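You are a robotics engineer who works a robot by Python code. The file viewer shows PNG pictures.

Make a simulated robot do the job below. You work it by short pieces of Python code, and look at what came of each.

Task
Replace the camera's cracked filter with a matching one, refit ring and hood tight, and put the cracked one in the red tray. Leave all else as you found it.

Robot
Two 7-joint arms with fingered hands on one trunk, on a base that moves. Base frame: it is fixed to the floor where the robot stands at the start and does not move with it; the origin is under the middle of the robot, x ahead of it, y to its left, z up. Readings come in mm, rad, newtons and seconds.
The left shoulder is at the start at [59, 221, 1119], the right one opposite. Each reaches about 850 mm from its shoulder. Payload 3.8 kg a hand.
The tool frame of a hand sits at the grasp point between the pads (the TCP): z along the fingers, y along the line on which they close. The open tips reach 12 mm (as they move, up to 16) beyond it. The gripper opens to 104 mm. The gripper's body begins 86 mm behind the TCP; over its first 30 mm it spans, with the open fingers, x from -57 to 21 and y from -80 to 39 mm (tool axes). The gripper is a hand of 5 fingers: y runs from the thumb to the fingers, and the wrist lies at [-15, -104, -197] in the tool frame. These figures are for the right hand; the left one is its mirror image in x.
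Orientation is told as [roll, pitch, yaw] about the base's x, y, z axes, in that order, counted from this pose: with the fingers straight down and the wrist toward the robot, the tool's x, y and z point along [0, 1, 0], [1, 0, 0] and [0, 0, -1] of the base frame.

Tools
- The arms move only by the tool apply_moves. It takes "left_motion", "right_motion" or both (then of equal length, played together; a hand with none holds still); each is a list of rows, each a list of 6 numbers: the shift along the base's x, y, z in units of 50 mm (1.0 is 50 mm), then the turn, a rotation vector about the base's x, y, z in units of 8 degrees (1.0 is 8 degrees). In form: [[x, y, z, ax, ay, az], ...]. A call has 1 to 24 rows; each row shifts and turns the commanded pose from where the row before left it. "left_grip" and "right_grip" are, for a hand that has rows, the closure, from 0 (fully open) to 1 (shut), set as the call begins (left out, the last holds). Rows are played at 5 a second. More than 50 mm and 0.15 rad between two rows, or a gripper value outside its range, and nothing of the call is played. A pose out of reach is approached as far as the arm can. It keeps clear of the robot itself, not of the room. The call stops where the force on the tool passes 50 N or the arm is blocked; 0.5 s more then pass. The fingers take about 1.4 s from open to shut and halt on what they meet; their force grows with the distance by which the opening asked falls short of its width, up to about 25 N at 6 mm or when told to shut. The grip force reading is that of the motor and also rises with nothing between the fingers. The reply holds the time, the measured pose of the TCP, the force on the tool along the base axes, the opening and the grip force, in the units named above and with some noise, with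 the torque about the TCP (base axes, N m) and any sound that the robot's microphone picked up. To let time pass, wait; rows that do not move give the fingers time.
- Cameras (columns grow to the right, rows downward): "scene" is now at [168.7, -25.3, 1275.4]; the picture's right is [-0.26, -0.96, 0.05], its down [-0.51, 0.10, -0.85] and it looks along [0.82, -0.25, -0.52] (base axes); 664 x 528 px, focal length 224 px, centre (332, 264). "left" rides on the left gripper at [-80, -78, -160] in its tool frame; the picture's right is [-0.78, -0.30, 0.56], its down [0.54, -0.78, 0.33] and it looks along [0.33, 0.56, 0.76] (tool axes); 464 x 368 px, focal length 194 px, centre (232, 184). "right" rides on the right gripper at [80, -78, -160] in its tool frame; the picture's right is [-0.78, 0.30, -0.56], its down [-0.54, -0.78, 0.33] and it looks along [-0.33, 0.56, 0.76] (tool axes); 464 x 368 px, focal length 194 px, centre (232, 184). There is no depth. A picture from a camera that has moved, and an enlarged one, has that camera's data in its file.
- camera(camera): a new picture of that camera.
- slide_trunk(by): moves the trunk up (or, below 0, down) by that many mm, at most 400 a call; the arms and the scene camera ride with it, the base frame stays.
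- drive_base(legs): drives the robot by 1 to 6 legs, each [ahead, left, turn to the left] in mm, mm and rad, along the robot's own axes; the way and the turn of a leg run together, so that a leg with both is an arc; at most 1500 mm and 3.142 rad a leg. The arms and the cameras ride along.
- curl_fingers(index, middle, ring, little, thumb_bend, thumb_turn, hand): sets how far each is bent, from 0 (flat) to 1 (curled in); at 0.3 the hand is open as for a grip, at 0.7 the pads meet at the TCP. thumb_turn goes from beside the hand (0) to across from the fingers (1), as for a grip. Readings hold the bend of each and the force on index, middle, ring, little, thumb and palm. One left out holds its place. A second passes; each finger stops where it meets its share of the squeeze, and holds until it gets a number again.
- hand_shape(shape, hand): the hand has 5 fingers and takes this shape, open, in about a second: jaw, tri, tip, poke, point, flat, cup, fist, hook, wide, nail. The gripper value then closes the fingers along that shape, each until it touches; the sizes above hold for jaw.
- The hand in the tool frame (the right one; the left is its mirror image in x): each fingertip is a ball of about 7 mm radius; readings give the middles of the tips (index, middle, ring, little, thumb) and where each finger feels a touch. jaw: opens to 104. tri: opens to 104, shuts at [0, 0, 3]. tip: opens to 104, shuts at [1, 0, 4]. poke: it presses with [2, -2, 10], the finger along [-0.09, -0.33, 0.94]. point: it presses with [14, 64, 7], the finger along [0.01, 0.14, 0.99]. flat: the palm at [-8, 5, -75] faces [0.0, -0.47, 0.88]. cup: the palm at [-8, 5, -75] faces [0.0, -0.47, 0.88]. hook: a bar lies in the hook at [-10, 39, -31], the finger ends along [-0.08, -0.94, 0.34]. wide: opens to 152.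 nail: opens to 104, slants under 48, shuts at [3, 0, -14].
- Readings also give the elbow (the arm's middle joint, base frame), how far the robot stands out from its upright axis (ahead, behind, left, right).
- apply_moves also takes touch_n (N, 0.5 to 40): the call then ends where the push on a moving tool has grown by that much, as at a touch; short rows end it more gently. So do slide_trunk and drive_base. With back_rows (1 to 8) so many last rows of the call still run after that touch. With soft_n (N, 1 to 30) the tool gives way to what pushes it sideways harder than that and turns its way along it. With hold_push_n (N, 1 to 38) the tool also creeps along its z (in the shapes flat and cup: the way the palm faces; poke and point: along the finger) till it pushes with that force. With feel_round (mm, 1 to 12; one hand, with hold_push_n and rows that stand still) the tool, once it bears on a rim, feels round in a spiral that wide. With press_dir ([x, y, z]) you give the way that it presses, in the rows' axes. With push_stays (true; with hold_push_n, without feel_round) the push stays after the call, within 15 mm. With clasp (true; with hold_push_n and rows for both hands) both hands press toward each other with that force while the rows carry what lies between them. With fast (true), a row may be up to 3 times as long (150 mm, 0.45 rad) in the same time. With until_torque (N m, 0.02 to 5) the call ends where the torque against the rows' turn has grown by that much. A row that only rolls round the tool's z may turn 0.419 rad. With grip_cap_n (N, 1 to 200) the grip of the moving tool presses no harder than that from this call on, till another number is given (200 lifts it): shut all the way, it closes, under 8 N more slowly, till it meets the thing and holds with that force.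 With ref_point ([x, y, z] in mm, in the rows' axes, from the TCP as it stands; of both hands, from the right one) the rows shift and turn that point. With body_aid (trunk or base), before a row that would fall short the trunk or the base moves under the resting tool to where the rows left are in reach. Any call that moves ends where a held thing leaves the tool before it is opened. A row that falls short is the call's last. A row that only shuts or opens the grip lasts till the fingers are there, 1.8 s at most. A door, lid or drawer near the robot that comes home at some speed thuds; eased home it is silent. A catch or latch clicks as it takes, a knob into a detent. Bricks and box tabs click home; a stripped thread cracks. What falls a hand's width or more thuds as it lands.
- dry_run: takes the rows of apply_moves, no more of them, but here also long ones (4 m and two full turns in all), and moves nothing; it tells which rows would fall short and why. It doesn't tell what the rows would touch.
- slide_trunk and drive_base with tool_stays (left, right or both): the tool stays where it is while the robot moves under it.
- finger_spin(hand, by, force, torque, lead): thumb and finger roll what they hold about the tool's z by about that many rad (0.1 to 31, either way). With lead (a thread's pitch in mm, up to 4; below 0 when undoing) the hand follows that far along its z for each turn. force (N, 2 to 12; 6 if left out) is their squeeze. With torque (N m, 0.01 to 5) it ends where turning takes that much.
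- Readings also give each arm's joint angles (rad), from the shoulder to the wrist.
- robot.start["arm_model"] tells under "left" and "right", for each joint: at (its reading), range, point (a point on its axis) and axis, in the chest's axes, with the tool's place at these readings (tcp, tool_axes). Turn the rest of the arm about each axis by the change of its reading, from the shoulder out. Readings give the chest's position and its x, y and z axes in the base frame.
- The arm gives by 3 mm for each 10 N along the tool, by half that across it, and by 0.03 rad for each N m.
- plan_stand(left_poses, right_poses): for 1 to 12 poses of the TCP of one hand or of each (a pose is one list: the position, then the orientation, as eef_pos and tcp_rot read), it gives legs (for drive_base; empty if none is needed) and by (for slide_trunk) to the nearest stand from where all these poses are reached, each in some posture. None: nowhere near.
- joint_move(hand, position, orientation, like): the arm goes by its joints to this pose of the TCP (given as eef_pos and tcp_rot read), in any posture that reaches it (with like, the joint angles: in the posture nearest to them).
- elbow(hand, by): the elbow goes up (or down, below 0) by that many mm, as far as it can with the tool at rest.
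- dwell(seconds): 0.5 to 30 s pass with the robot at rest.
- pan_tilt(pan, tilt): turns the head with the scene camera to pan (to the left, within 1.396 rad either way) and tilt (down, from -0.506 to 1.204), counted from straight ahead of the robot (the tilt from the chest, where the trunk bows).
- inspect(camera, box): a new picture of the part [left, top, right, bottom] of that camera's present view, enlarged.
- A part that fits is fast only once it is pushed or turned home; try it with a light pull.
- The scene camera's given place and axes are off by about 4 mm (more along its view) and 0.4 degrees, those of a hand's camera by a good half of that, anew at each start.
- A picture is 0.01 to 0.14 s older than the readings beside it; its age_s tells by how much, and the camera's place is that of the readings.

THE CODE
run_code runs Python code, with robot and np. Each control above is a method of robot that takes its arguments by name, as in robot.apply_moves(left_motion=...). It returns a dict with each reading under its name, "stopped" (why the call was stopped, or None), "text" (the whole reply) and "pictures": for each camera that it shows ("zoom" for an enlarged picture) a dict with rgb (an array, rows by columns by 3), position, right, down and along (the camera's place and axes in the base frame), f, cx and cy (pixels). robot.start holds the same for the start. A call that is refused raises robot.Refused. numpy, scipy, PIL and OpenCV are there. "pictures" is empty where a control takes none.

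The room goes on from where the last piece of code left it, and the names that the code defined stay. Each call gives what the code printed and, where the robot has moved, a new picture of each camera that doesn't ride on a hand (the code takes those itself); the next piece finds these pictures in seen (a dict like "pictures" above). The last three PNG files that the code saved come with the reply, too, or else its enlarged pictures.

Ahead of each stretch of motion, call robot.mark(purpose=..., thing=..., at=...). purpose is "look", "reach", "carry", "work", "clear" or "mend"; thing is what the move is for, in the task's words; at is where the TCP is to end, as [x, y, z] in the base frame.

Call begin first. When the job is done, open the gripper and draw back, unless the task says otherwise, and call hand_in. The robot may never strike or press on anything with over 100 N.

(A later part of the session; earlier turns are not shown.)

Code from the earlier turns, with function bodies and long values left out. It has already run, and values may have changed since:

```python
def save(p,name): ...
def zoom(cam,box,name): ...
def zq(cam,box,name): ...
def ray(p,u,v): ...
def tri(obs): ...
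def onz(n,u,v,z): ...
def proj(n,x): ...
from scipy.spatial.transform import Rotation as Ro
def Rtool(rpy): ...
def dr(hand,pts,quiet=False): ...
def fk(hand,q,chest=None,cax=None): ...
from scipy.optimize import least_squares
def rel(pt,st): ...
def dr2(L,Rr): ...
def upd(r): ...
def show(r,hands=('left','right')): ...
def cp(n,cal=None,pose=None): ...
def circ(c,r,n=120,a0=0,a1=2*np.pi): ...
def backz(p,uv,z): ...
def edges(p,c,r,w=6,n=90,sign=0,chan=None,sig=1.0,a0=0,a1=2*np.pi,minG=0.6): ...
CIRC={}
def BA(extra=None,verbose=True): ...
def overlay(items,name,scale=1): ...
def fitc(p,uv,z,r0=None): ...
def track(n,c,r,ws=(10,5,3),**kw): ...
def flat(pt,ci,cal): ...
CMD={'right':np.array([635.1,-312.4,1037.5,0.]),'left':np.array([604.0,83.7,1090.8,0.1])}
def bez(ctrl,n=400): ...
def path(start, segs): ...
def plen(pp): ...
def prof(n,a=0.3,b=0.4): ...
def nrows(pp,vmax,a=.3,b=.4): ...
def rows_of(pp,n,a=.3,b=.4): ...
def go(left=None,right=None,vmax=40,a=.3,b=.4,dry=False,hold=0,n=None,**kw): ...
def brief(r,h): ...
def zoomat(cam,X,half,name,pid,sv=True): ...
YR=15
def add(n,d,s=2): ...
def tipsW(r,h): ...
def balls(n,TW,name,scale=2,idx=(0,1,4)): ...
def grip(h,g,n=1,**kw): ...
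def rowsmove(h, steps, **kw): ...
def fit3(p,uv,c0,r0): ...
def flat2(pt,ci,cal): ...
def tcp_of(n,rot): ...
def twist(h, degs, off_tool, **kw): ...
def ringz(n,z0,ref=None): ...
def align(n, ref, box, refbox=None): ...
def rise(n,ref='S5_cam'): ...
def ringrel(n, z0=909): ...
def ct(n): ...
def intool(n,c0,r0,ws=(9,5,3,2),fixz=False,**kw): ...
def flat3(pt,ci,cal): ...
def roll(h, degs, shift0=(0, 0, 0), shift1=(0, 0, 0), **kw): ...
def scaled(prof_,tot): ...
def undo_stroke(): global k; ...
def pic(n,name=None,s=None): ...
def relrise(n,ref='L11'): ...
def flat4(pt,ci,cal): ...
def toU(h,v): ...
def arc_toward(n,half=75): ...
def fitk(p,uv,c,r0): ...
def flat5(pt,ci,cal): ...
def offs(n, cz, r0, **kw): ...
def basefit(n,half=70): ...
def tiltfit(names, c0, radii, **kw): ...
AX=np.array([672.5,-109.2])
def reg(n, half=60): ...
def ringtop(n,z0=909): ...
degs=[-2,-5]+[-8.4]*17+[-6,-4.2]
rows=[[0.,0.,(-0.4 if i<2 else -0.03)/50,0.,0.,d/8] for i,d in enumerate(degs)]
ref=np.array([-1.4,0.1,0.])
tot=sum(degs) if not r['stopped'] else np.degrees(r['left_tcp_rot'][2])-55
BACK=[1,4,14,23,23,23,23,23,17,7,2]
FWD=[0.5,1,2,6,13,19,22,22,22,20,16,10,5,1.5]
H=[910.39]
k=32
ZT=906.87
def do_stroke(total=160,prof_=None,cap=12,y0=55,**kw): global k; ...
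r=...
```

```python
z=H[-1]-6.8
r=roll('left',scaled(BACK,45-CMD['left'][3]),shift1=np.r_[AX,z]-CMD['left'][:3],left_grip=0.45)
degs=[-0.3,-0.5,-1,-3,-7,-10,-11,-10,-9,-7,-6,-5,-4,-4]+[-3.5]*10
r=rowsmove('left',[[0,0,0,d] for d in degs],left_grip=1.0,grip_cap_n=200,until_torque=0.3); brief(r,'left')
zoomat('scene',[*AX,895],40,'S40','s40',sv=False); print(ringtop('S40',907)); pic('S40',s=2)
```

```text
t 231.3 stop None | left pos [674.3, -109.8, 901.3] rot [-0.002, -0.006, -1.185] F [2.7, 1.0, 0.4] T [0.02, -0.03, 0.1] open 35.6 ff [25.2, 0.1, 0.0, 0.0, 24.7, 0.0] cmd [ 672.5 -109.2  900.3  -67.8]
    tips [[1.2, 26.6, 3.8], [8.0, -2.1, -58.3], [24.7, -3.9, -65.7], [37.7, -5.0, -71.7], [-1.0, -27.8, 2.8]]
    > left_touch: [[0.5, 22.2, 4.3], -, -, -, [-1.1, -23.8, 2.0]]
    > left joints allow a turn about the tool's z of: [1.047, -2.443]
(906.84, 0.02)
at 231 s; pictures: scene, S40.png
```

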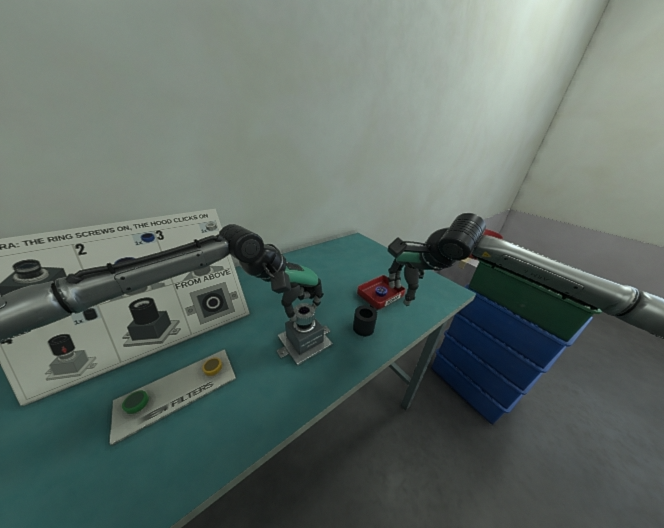

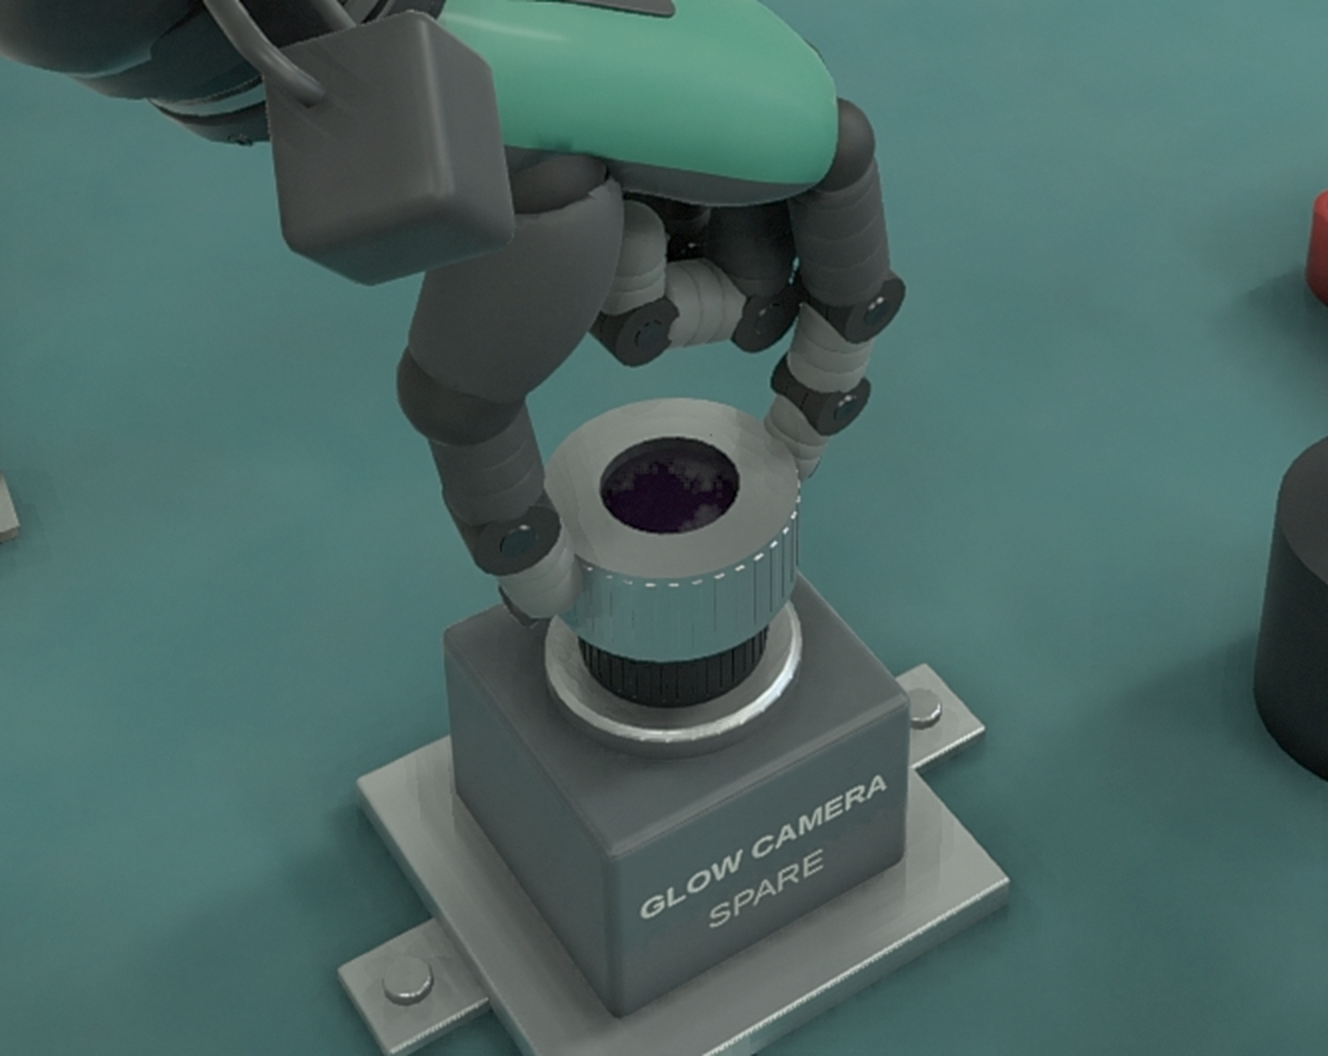

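```python
r=rowsmove('left',[[0,0,0,-2]]*18,until_torque=0.3); brief(r,'left')
zoomat('scene',[*AX,895],40,'S41','s41',sv=False); print(ringtop('S41',907)); pic('S41',s=2)
```

```text
t 235.8 stop None | left pos [674.9, -110.5, 901.4] rot [-0.004, -0.002, -1.801] F [6.0, -4.5, 0.2] T [-0.02, -0.04, 0.35] open 37.5 ff [26.6, 0.0, 0.0, 0.1, 23.4, 0.0] cmd [ 672.5 -109.2  900.3 -103.8]
    tips [[-3.0, 26.9, 4.3], [8.0, -2.1, -58.3], [24.7, -3.9, -65.7], [37.7, -5.0, -71.7], [-5.2, -27.8, 3.6]]
    > left_touch: [[-3.1, 23.8, 4.2], -, -, -, [-4.3, -23.4, 2.7]]
    > left joints allow a turn about the tool's z of: [0.349, -3.142]
(906.74, 0.0)
at 236 s; pictures: scene, S41.png
```

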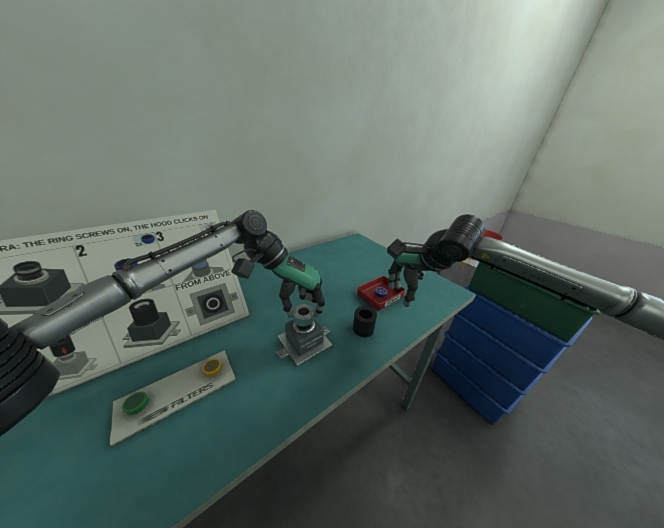

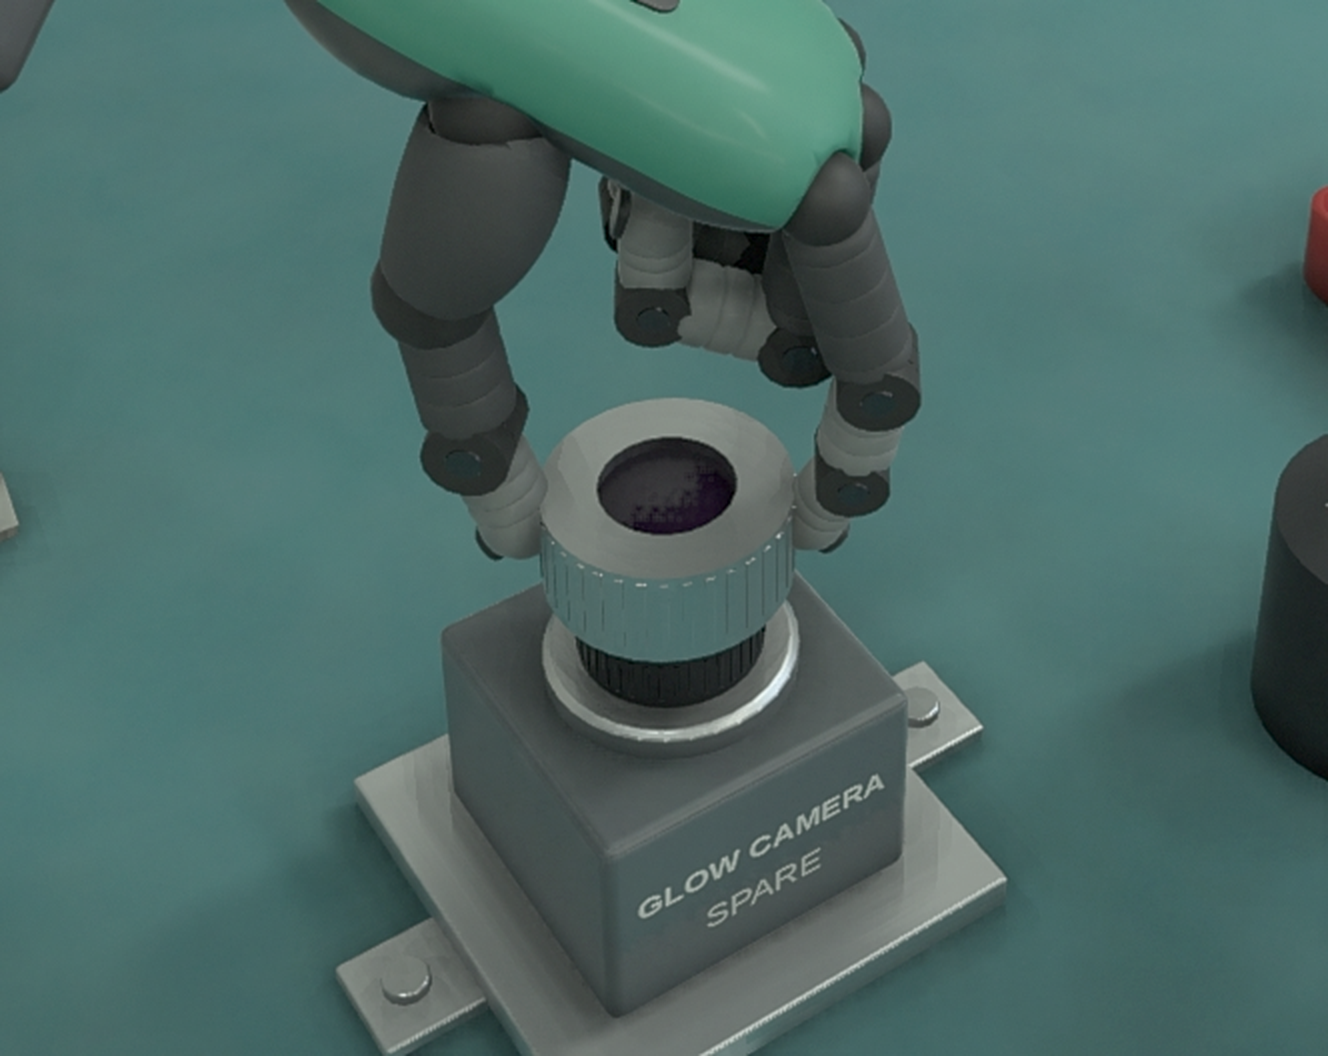

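```python
r=rowsmove('left',[[0.1,-0.1,0,-2]]*5,until_torque=0.12); brief(r,'left')
zoomat('scene',[*AX,895],40,'S42','s42',sv=False); print(ringtop('S42',907)); pic('S42',s=2)
```

```text
t 237.9 stop stopped in row 5 (left hand): the torque grew by the amount asked; the commanded pose is now the measured one | left pos [669.9, -106.3, 901.5] rot [-0.01, -0.002, -1.955] F [-11.4, 7.2, 0.7] T [-0.06, 0.09, 0.03] open 38.4 ff [23.4, 0.0, 0.1, 0.1, 23.5, 0.0] cmd [ 669.9 -106.3  901.5 -112. ]
    tips [[-8.3, 24.7, 3.4], [8.0, -2.1, -58.3], [24.7, -3.9, -65.7], [37.7, -5.0, -71.7], [2.2, -26.7, 2.8]]
    > left_touch: [[-8.0, 22.0, 4.7], -, -, -, [2.6, -23.7, 2.6]]
    > left joints allow a turn about the tool's z of: [0.175, -3.316]
    > stopped in row 5 (left hand): the torque grew by the amount asked; the commanded pose is now the measured one
(906.76, 0.0)
at 238 s; pictures: scene, S42.png
```

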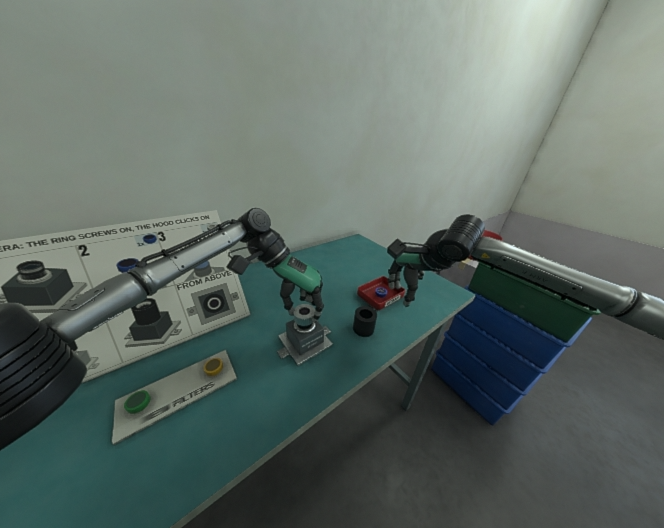

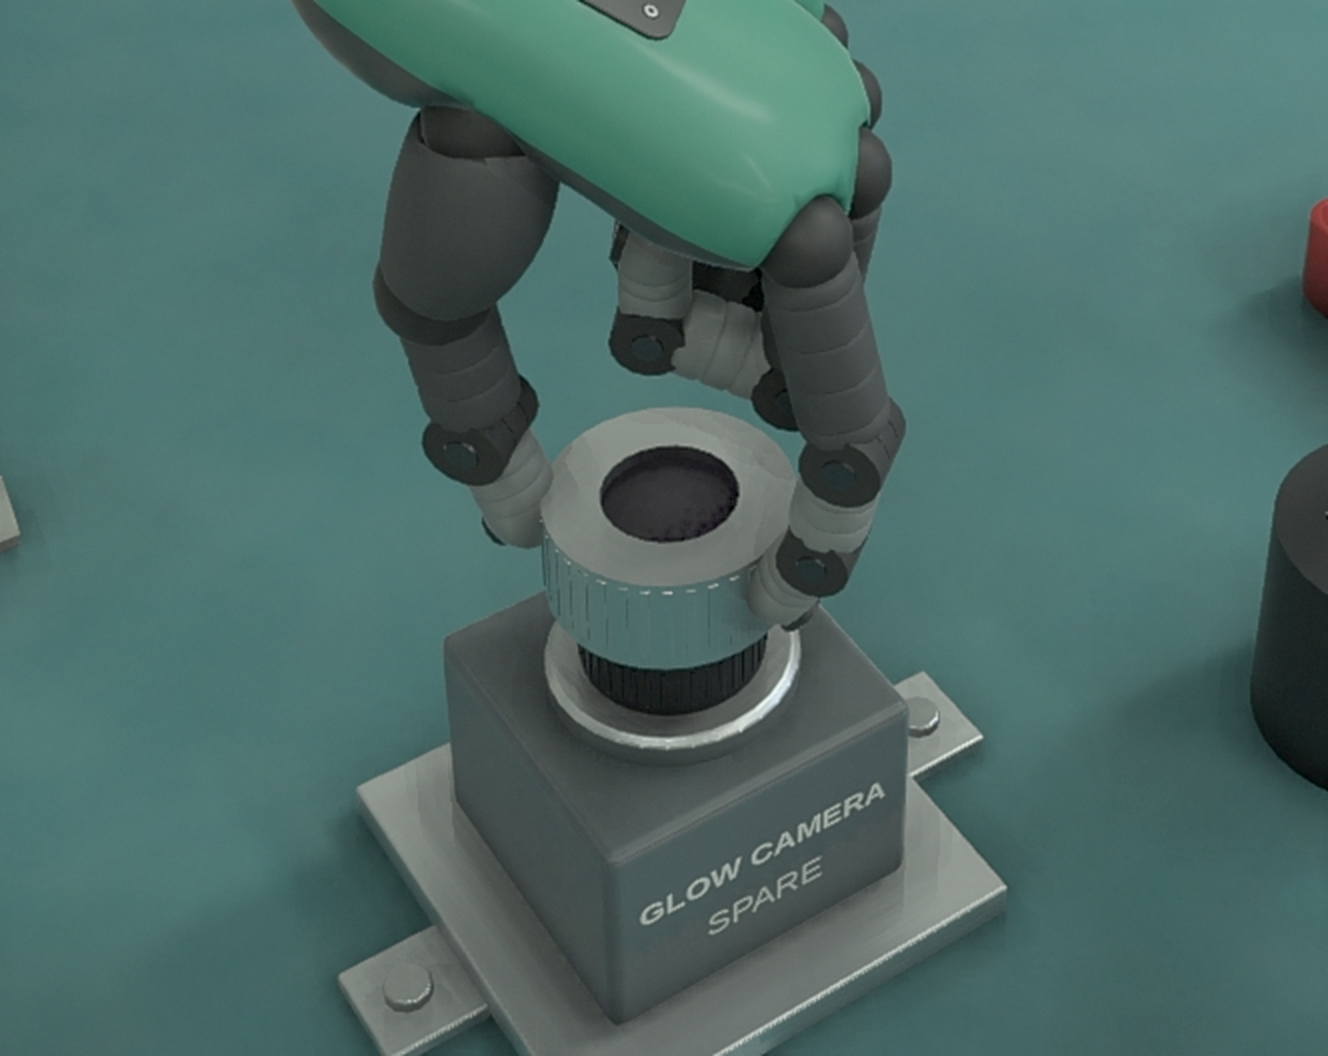

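```python
print(r['text'][-400:])
def hedge(n,r0,z0,sign,half=None,far=False,minG=2):
    reg(n); p=cp(n); c=np.r_[CIRC['base']['c'][:2],z0]; kw={}
    if half:
        kw=arc_toward(n,half)
        if far: kw={k_:v+np.pi for k_,v in kw.items()}
    for w in (4,2.5):
        uv=edges(p,c,r0,w=w,n=60,sign=sign,minG=minG,**kw)
        c[2]=least_squares(lambda z:np.linalg.norm(backz(p,uv,z[0])[:,:2]-c[:2],axis=1)-r0,[c[2]],loss='cauchy',f_scale=.15).x[0]
    return round(c[2],2)
for n in ['S5_cam','S6_cam','S9_cam','S30','S39','S40','S41','S42']:
    z=ringtop(n)[0]
    print(n,z,'bottom edge',hedge(n,24.6,z-20.5,-1,35),'far top edge',hedge(n,24.45,z,-1,35,True,1),'inner near',hedge(n,13.3,z,1,50),'inner far',hedge(n,13.3,z,1,50,True))
```

```text
runk travel left (down, up): [-200.0, 257.0]
robot x, y, heading: [117.3, -27.3, 0.004]
stands out: [666.0, 365.0, 321.0, 565.0]
chest position: [135.6, -27.1, 1126.5]
chest axes: [[0.9852, 0.0003, -0.1711], [-0.0005, 1.0, -0.0011], [0.1711, 0.0012, 0.9852]]
head pan, tilt: [-0.271, 0.377]
stopped in row 5 (left hand): the torque grew by the amount asked; the commanded pose is now the measured one
S5_cam 906.86 bottom edge 885.47 far top edge 906.97 inner near 906.88 inner far 906.89
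S6_cam 906.88 bottom edge 885.49 far top edge 906.99 inner near 906.87 inner far 906.89
S9_cam 907.9 bottom edge 886.51 far top edge 908.04 inner near 907.95 inner far 907.88
S30 910.83 bottom edge 889.45 far top edge 910.92 inner near 910.89 inner far 910.79
S39 907.11 bottom edge 885.7 far top edge 907.22 inner near 907.15 inner far 907.09
S40 906.85 bottom edge 885.44 far top edge 906.95 inner near 906.87 inner far 906.82
S41 906.73 bottom edge 885.37 far top edge 906.82 inner near 906.79 inner far 906.71
S42 906.75 bottom edge 885.38 far top edge 906.83 inner near 906.78 inner far 906.75
at 238 s; pictures: none, as the robot has not moved
```

```python
robot.mark(purpose='mend',thing='ring',at=[*AX,901])
r=upd(robot.hand_shape(shape='tri',hand='left')); brief(r,'left'); print(r['robot x, y, heading'])
zoomat('left',[*AX,897],55,'L43','l43')
c,_=intool('L43',[0,3,6],13.3,minG=2,sign=1); print('ring in hand',c.round(2)); print(tcp_of('L43',r['left_tcp_rot']))
```

```text
t 238.8 stop None | left pos [674.4, -108.2, 909.0] rot [0.006, -0.009, -1.957] F [0.1, 0.9, -0.7] T [-0.04, 0.0, 0.03] open 87.0 ff [0.0, 0.1, 0.0, 0.0, 0.0, 0.1] cmd [ 669.9 -106.3  901.5 -112. ]
    tips [[-7.6, 57.5, 2.4], [9.2, 40.1, 4.2], [25.7, -6.0, -59.1], [36.1, -7.9, -64.4], [0.6, -56.2, 1.7]]
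[117.9, -29.2, 0.001]
ring in hand [-1.   -0.71  6.63]
(array([ 674.77542721, -112.27695023,  901.29132803]), array([0., 0., 0.]))
at 240 s; pictures: scene, L43.png
```

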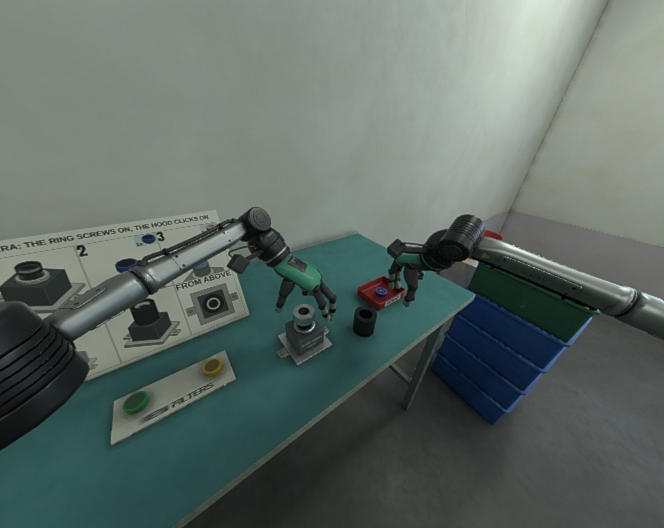

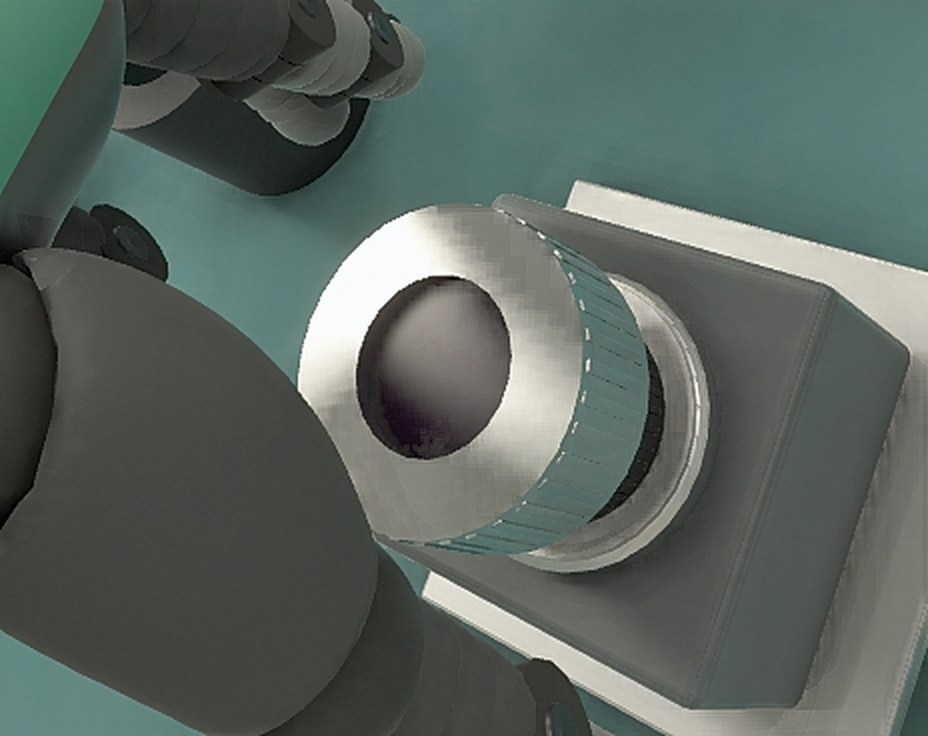

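```python
CMD['left']=np.array([672.8,-110.4,900.6,-112.])
r=roll('left',[3,8,8,8,7,3],shift0=(-0.3,0.8,0),left_grip=0.42); brief(r,'left')
r=grip('left',1.0); brief(r,'left')
zoomat('left',[*AX,897],55,'L44','l44',sv=False); zoomat('scene',[*AX,895],40,'S44','s44',sv=False)
F=np.array(r['left_mean force'])
if np.linalg.norm(F)<5:
    r=rowsmove('left',[[0,0,0,-2.5]]*3+[[0,0,0,-1.5]]*14,until_torque=0.42); brief(r,'left'); print(r['robot x, y, heading'])
    zoomat('left',[*AX,897],55,'L45','l45'); zoomat('scene',[*AX,895],40,'S45','s45',sv=False); print(ringtop('S44',907),ringtop('S45',907)); pic('S45',s=2)
```

```text
t 243.8 stop None | left pos [671.9, -107.3, 902.0] rot [-0.007, 0.002, -1.319] F [-0.7, 0.3, -0.4] T [0.0, 0.0, -0.04] open 59.2 ff [0.0, 0.1, 0.0, 0.0, 0.1, 0.1] cmd [ 672.5 -109.6  900.6  -75. ]
    tips [[-9.3, 37.5, 3.4], [9.2, 37.2, 4.5], [25.2, -6.4, -55.4], [35.2, -7.2, -61.6], [-0.7, -39.1, 2.3]]
    > left joints allow a turn about the tool's z of: [0.873, -2.618]
t 245.3 stop None | left pos [671.8, -107.2, 902.0] rot [-0.007, 0.002, -1.32] F [-0.1, 0.3, 0.0] T [0.03, 0.04, -0.03] open 37.3 ff [11.2, 10.9, 0.1, 0.1, 23.3, 0.1] cmd [ 672.5 -109.6  900.6  -75. ]
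    tips [[-8.7, 27.2, 4.2], [10.0, 27.5, 3.8], [24.3, -7.1, -60.1], [36.2, -7.3, -66.0], [0.0, -28.0, 1.9]]
    > left_mean force: [-0.07, -0.06, 0.03]
    > left_touch: [[-7.1, 24.1, 3.4], [7.6, 23.8, 4.1], -, -, [0.1, -22.7, 2.8]]
    > right_mean force: [0.02, -0.02, -0.06]
    > left joints allow a turn about the tool's z of: [0.873, -2.618]
t 248.0 stop stopped in row 7 (left hand): the torque grew by the amount asked; the commanded pose is now the measured one | left pos [672.3, -107.3, 901.9] rot [-0.004, 0.002, -1.511] F [-2.6, 1.3, 0.7] T [0.0, -0.02, 0.43] open 36.0 ff [10.6, 13.1, 0.0, 0.1, 27.2, 0.0] cmd [ 672.3 -107.3  901.9  -86.6]
    tips [[-8.8, 25.9, 3.8], [9.5, 27.4, 4.2], [25.6, -4.9, -65.1], [36.7, -5.5, -71.1], [-2.2, -27.0, 2.7]]
    > left_touch: [[-8.2, 22.2, 3.9], [8.7, 23.0, 4.1], -, -, [-2.6, -22.4, 3.1]]
    > left joints allow a turn about the tool's z of: [0.698, -2.793]
    > stopped in row 7 (left hand): the torque grew by the amount asked; the commanded pose is now the measured one
[117.6, -29.2, 0.001]
(906.75, 0.04) (906.73, 0.0)
at 248 s; pictures: scene, L45.png, S45.png
```

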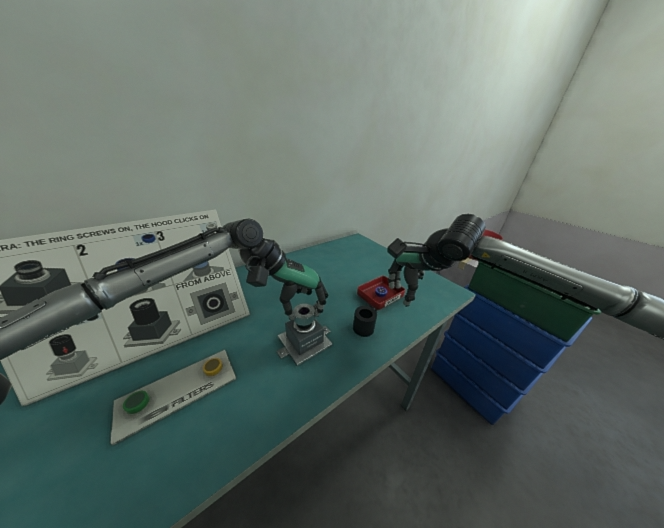

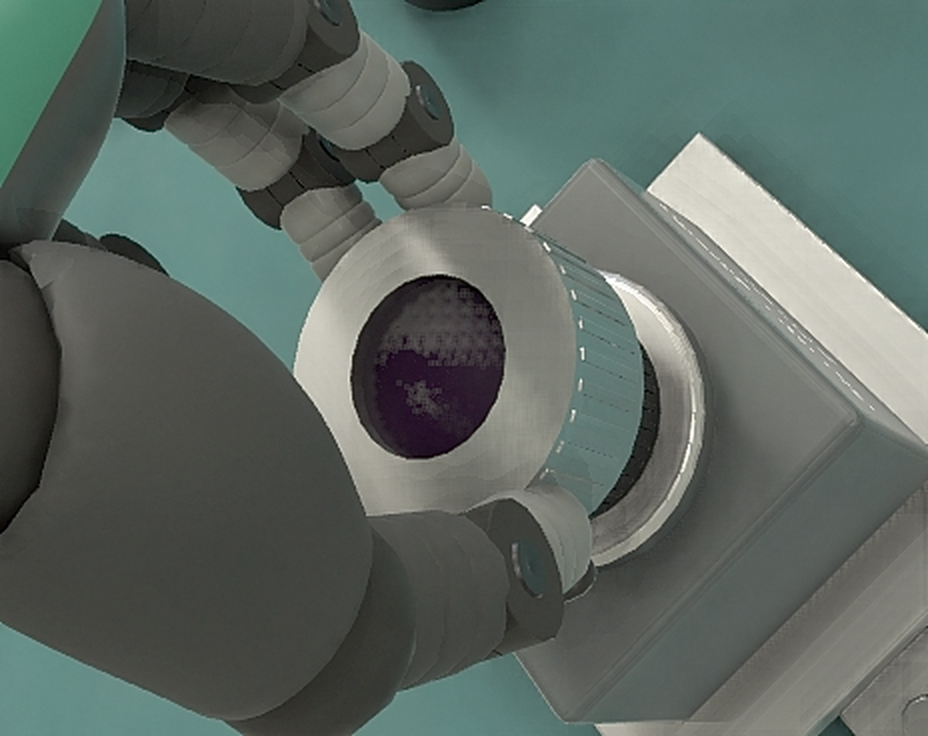

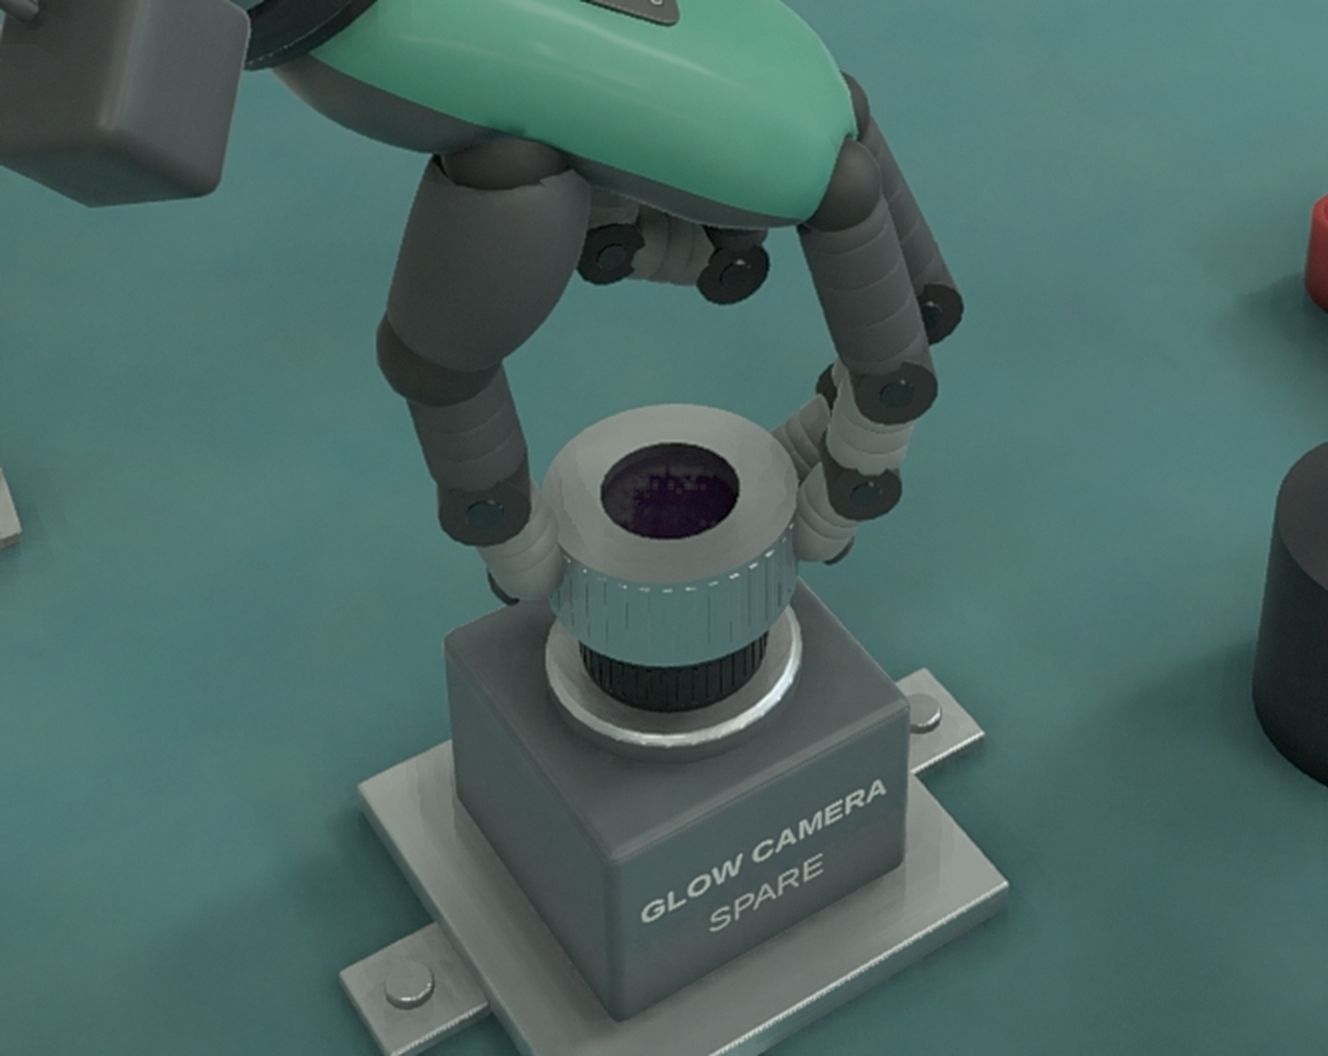

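```python
p=cp('S45'); 
zoomat('scene',[679,-269,850],45,'S46','s46',sv=False)
uv,c,rr=track('S46',[679.5,-269,859],29.4,minG=.3); print('hood on bench',c.round(1),rr)
CMD['left']=np.array([672.3,-107.5,901.9,-86.6])
robot.mark(purpose='clear',thing='ring',at=[570,130,990])
r=grip('left',0.35); brief(r,'left')
HS=np.array([679.3,-268.7])
segL=[[(672.3,-107.5,925,-86.6)],[(672.3,-107.5,975,-84),(620,20,990,-60),(570,130,990,-45)]]
segR=[[(669,-325,925,-3),(*HS,925,0),(*HS,890,0)]]
d=go(left=segL,right=segR,dry=True,vmax=42)
if 'every row' in d['text']:
    robot.mark(purpose='reach',thing='hood',at=[*HS,838])
    r=go(left=segL,right=segR,vmax=42,right_grip=0.18); brief(r,'left'); brief(r,'right'); R47=dict(r)
    zoomat('right',[*HS,840],70,'R47','r47'); zoomat('scene',[*AX,895],40,'S47','s47',sv=False); print(ringtop('S47',907)); pic('S47',s=2)
    c,uv=intool('R47',[0,0,-31],29.4,minG=.3); print('hood in hand frame',c.round(2),len(uv)); print(tcp_of('R47',r['right_tcp_rot']))
```

```text
hood on bench [ 678.3 -271.1  859. ] 29.305232952592764
t 249.7 stop None | left pos [673.6, -109.1, 901.3] rot [-0.002, 0.002, -1.524] F [0.4, 0.2, 0.6] T [0.02, -0.03, -0.01] open 67.5 ff [0.1, 0.0, 0.1, 0.1, 0.0, 0.1] cmd [ 672.3 -107.5  901.9  -86.6]
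    tips [[-8.7, 41.1, 3.7], [9.0, 40.9, 4.4], [25.2, -5.5, -57.1], [36.0, -7.7, -62.4], [-0.4, -42.5, 2.7]]
    > left_mean force: [-0.59, 0.01, 0.45]
    > right_mean force: [0.06, -0.12, -0.05]
    > left joints allow a turn about the tool's z of: [0.698, -2.793]
10 every row is in reach
t 252.2 stop None | left pos [567.3, 127.1, 990.2] rot [-0.004, -0.001, -0.803] F [0.2, 0.2, 0.4] T [0.0, -0.03, -0.01] open 67.3 ff [0.0, 0.0, 0.0, 0.0, 0.0, 0.1] cmd [570. 130. 990. -45.]
    tips [[-8.7, 41.1, 3.7], [9.0, 40.9, 4.4], [24.8, -6.8, -56.0], [36.8, -9.5, -61.8], [-0.4, -42.5, 2.7]]
    > left joints allow a turn about the tool's z of: [3.142, -3.142]
    > right joints allow a turn about the tool's z of: [5.585, -0.524]
t 252.2 stop None | right pos [679.5, -267.2, 889.1] rot [0.004, 0.003, -0.006] F [-0.3, -0.2, 0.1] T [0.01, 0.01, 0.0] open 87.8 ff [0.1, 0.1, 0.0, 0.0, 0.0, 0.1] cmd [ 679.3 -268.7  890.     0. ]
    tips [[9.5, 50.7, 3.5], [-9.1, 50.4, 4.1], [-24.9, -7.0, -56.7], [-35.8, -7.9, -61.9], [-0.1, -51.0, 2.8]]
    > left joints allow a turn about the tool's z of: [3.142, -3.142]
    > right joints allow a turn about the tool's z of: [5.585, -0.524]
(906.84, 0.01)
hood in hand frame [  0.52  -4.84 -30.72] 86
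(array([ 679.74114492, -265.92304261,  889.04800264]), array([0., 0., 0.]))
at 252 s; pictures: scene, R47.png, S47.png
```

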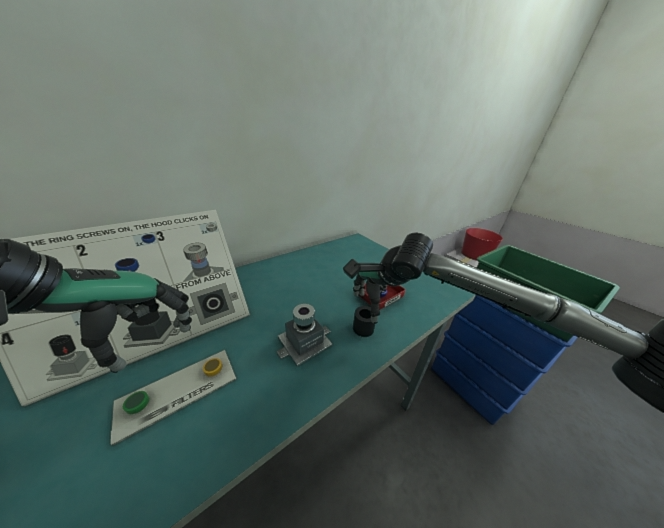

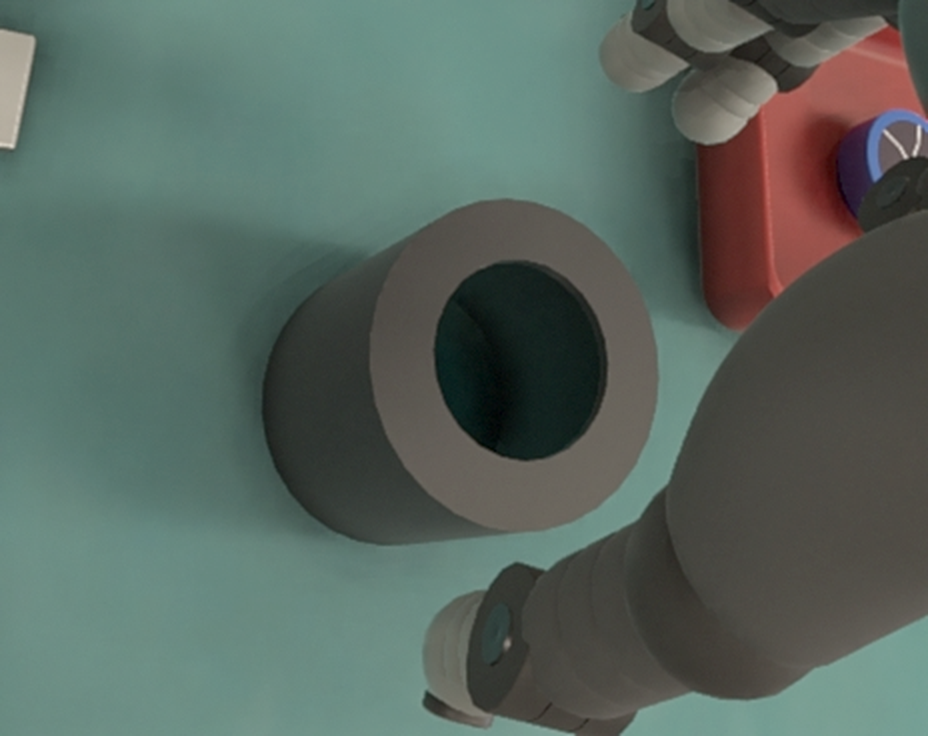

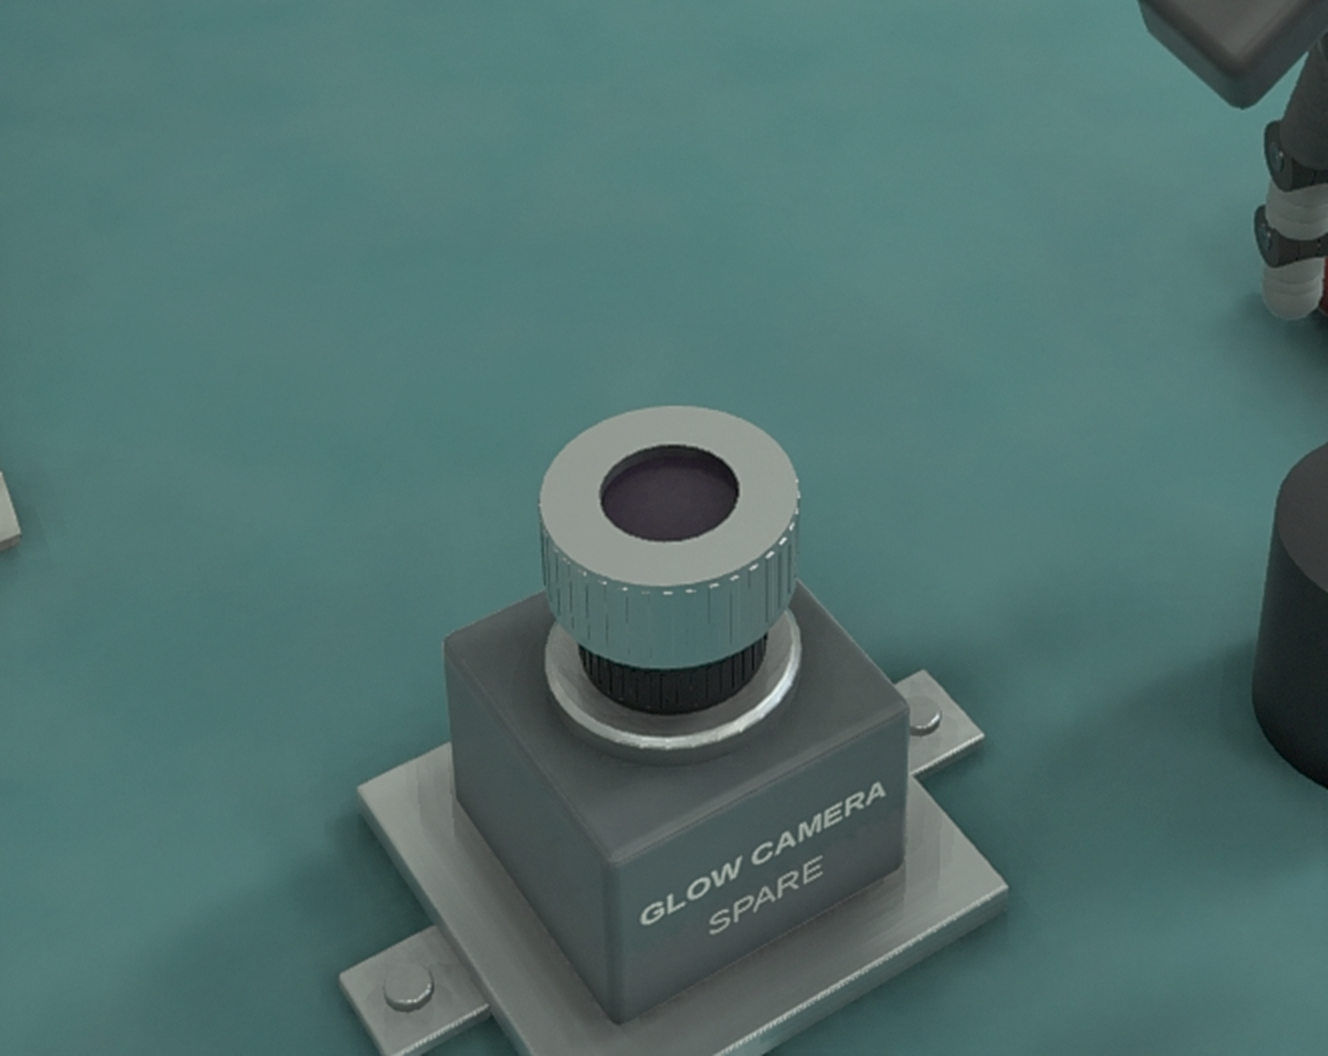

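```python
CMD['right']=np.array([679.6,-266.6,889.1,-0.3])
tgt=CMD['right']+np.r_[toU('right',[-0.2,-4.2,-51.5]),0]
r=go(right=[[(tgt[0],tgt[1],870,tgt[3]),tgt]],vmax=18,right_grip=0.27); brief(r,'right')
r=grip('right',1.0,grip_cap_n=200); brief(r,'right')
zoomat('right',[*HS,840],70,'R48','r48')
c,uv=intool('R48',[0.7,-0.6,21],29.4,minG=.25,a0=np.radians(-55),a1=np.radians(175),ws=(6,4,3,2)); print('hood in hand frame',c.round(2),len(uv)); HC0=c
```

```text
t 253.5 stop None | right pos [679.6, -270.5, 838.2] rot [0.002, 0.004, -0.007] F [1.0, -0.3, 0.3] T [-0.03, -0.01, -0.03] open 77.5 ff [0.0, 0.1, 0.0, 0.0, 0.0, 0.1] cmd [ 6.794e+02 -2.708e+02  8.376e+02 -3.000e-01]
    tips [[8.6, 45.6, 4.4], [-8.6, 45.2, 4.2], [-24.9, -7.3, -54.9], [-35.8, -7.9, -61.9], [0.1, -45.0, 3.4]]
    > right joints allow a turn about the tool's z of: [5.585, -0.524]
t 255.3 stop None | right pos [679.8, -270.7, 838.1] rot [0.002, 0.004, -0.007] F [-0.6, 0.6, 0.5] T [-0.02, -0.01, 0.0] open 48.9 ff [10.4, 10.8, 0.0, 0.1, 21.4, 0.1] cmd [ 6.794e+02 -2.708e+02  8.376e+02 -3.000e-01]
    tips [[7.8, 29.8, 3.4], [-9.6, 30.4, 3.6], [-25.2, -6.5, -58.5], [-35.6, -8.4, -64.1], [0.5, -36.7, 2.7]]
    > left_mean force: [0.06, -0.03, -0.15]
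    > right_mean force: [0.16, 0.08, 0.06]
    > right_touch: [[7.4, 26.6, 4.4], [-8.6, 25.3, 2.2], -, -, [-1.0, -31.4, 2.8]]
    > right joints allow a turn about the tool's z of: [5.585, -0.524]
hood in hand frame [-2.68 -1.19 20.1 ] 84
at 255 s; pictures: scene, R48.png
```

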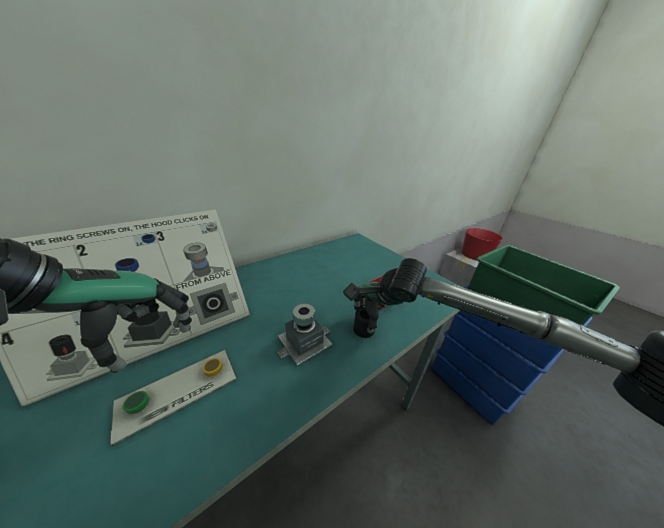

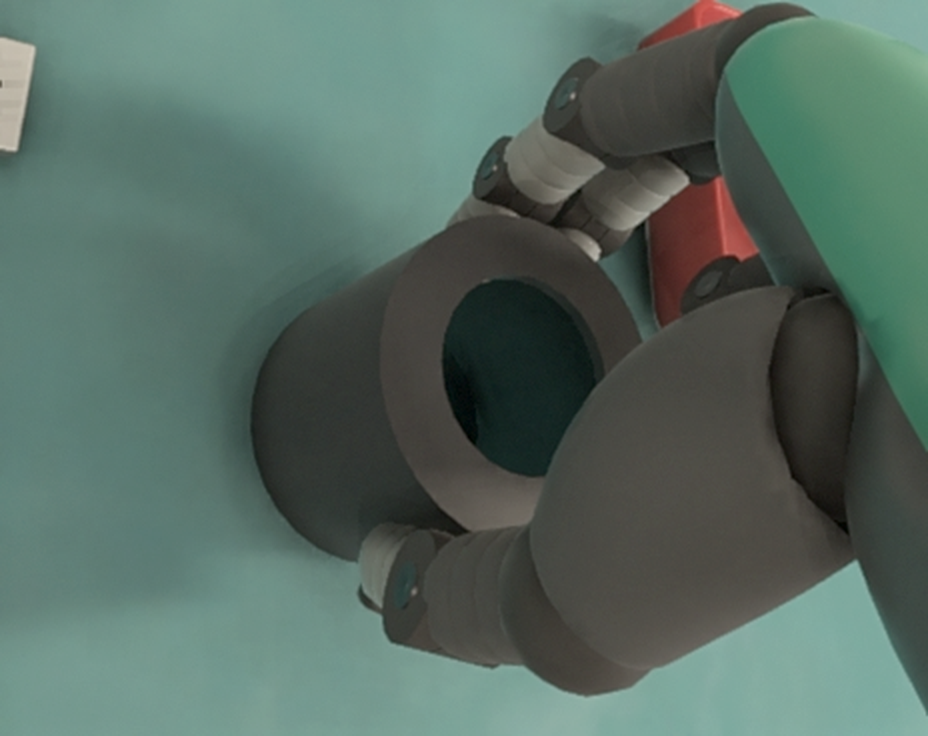

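```python
CMD['right']=np.array([679.6,-270.6,838.0,-0.3]); x,y=CMD['right'][:2]
T=AX-Ro.from_euler('z',YR,degrees=True).apply([-2.7,-1.2,0])[:2]
seg=[[(x,y,860,0)],[(x,y,975,2),(677,-200,1000,8),(*T,995,YR),(*T,951,YR)]]
pp=path(CMD['right'],seg); n=nrows(pp,34,.3,.4); q=CMD['right'][:3]+np.cumsum(np.array(rows_of(pp,n,.3,.4))[:,:3]*50,0); print(q.round())
robot.mark(purpose='carry',thing='hood',at=[*T,895])
r=go(right=seg,vmax=34,a=.3,b=.4); brief(r,'right'); R49=dict(r)
zoomat('right',[*AX,915],80,'R49','r49'); zoomat('scene',[*AX,915],60,'S49','s49',sv=False); pic('S49',s=2); zoomat('left',[*AX,915],90,'L49','l49')
```

```text
[[ 680. -271.  845.]
 [ 680. -271.  864.]
 [ 680. -268.  891.]
 [ 679. -260.  921.]
 [ 679. -245.  948.]
 [ 678. -221.  969.]
 [ 677. -193.  981.]
 [ 676. -162.  985.]
 [ 675. -134.  980.]
 [ 675. -115.  969.]
 [ 675. -108.  956.]
 [ 675. -107.  951.]]
t 258.2 stop None | right pos [675.3, -108.3, 951.6] rot [0.008, 0.001, 0.259] F [0.6, -0.1, -0.3] T [0.04, 0.01, 0.03] open 43.9 ff [11.8, 13.3, 0.1, 0.0, 24.6, 0.1] cmd [ 674.8 -107.3  951.    15. ]
    tips [[8.8, 29.3, 4.4], [-9.1, 29.0, 4.0], [-25.6, -5.3, -65.2], [-37.3, -5.2, -69.9], [0.5, -36.7, 2.7]]
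    > right_touch: [[6.8, 24.8, 3.9], [-8.0, 24.6, 3.8], -, -, [-0.6, -31.2, 2.8]]
    > right joints allow a turn about the tool's z of: [2.618, -0.524]
at 258 s; pictures: scene, R49.png, S49.png, L49.png
```

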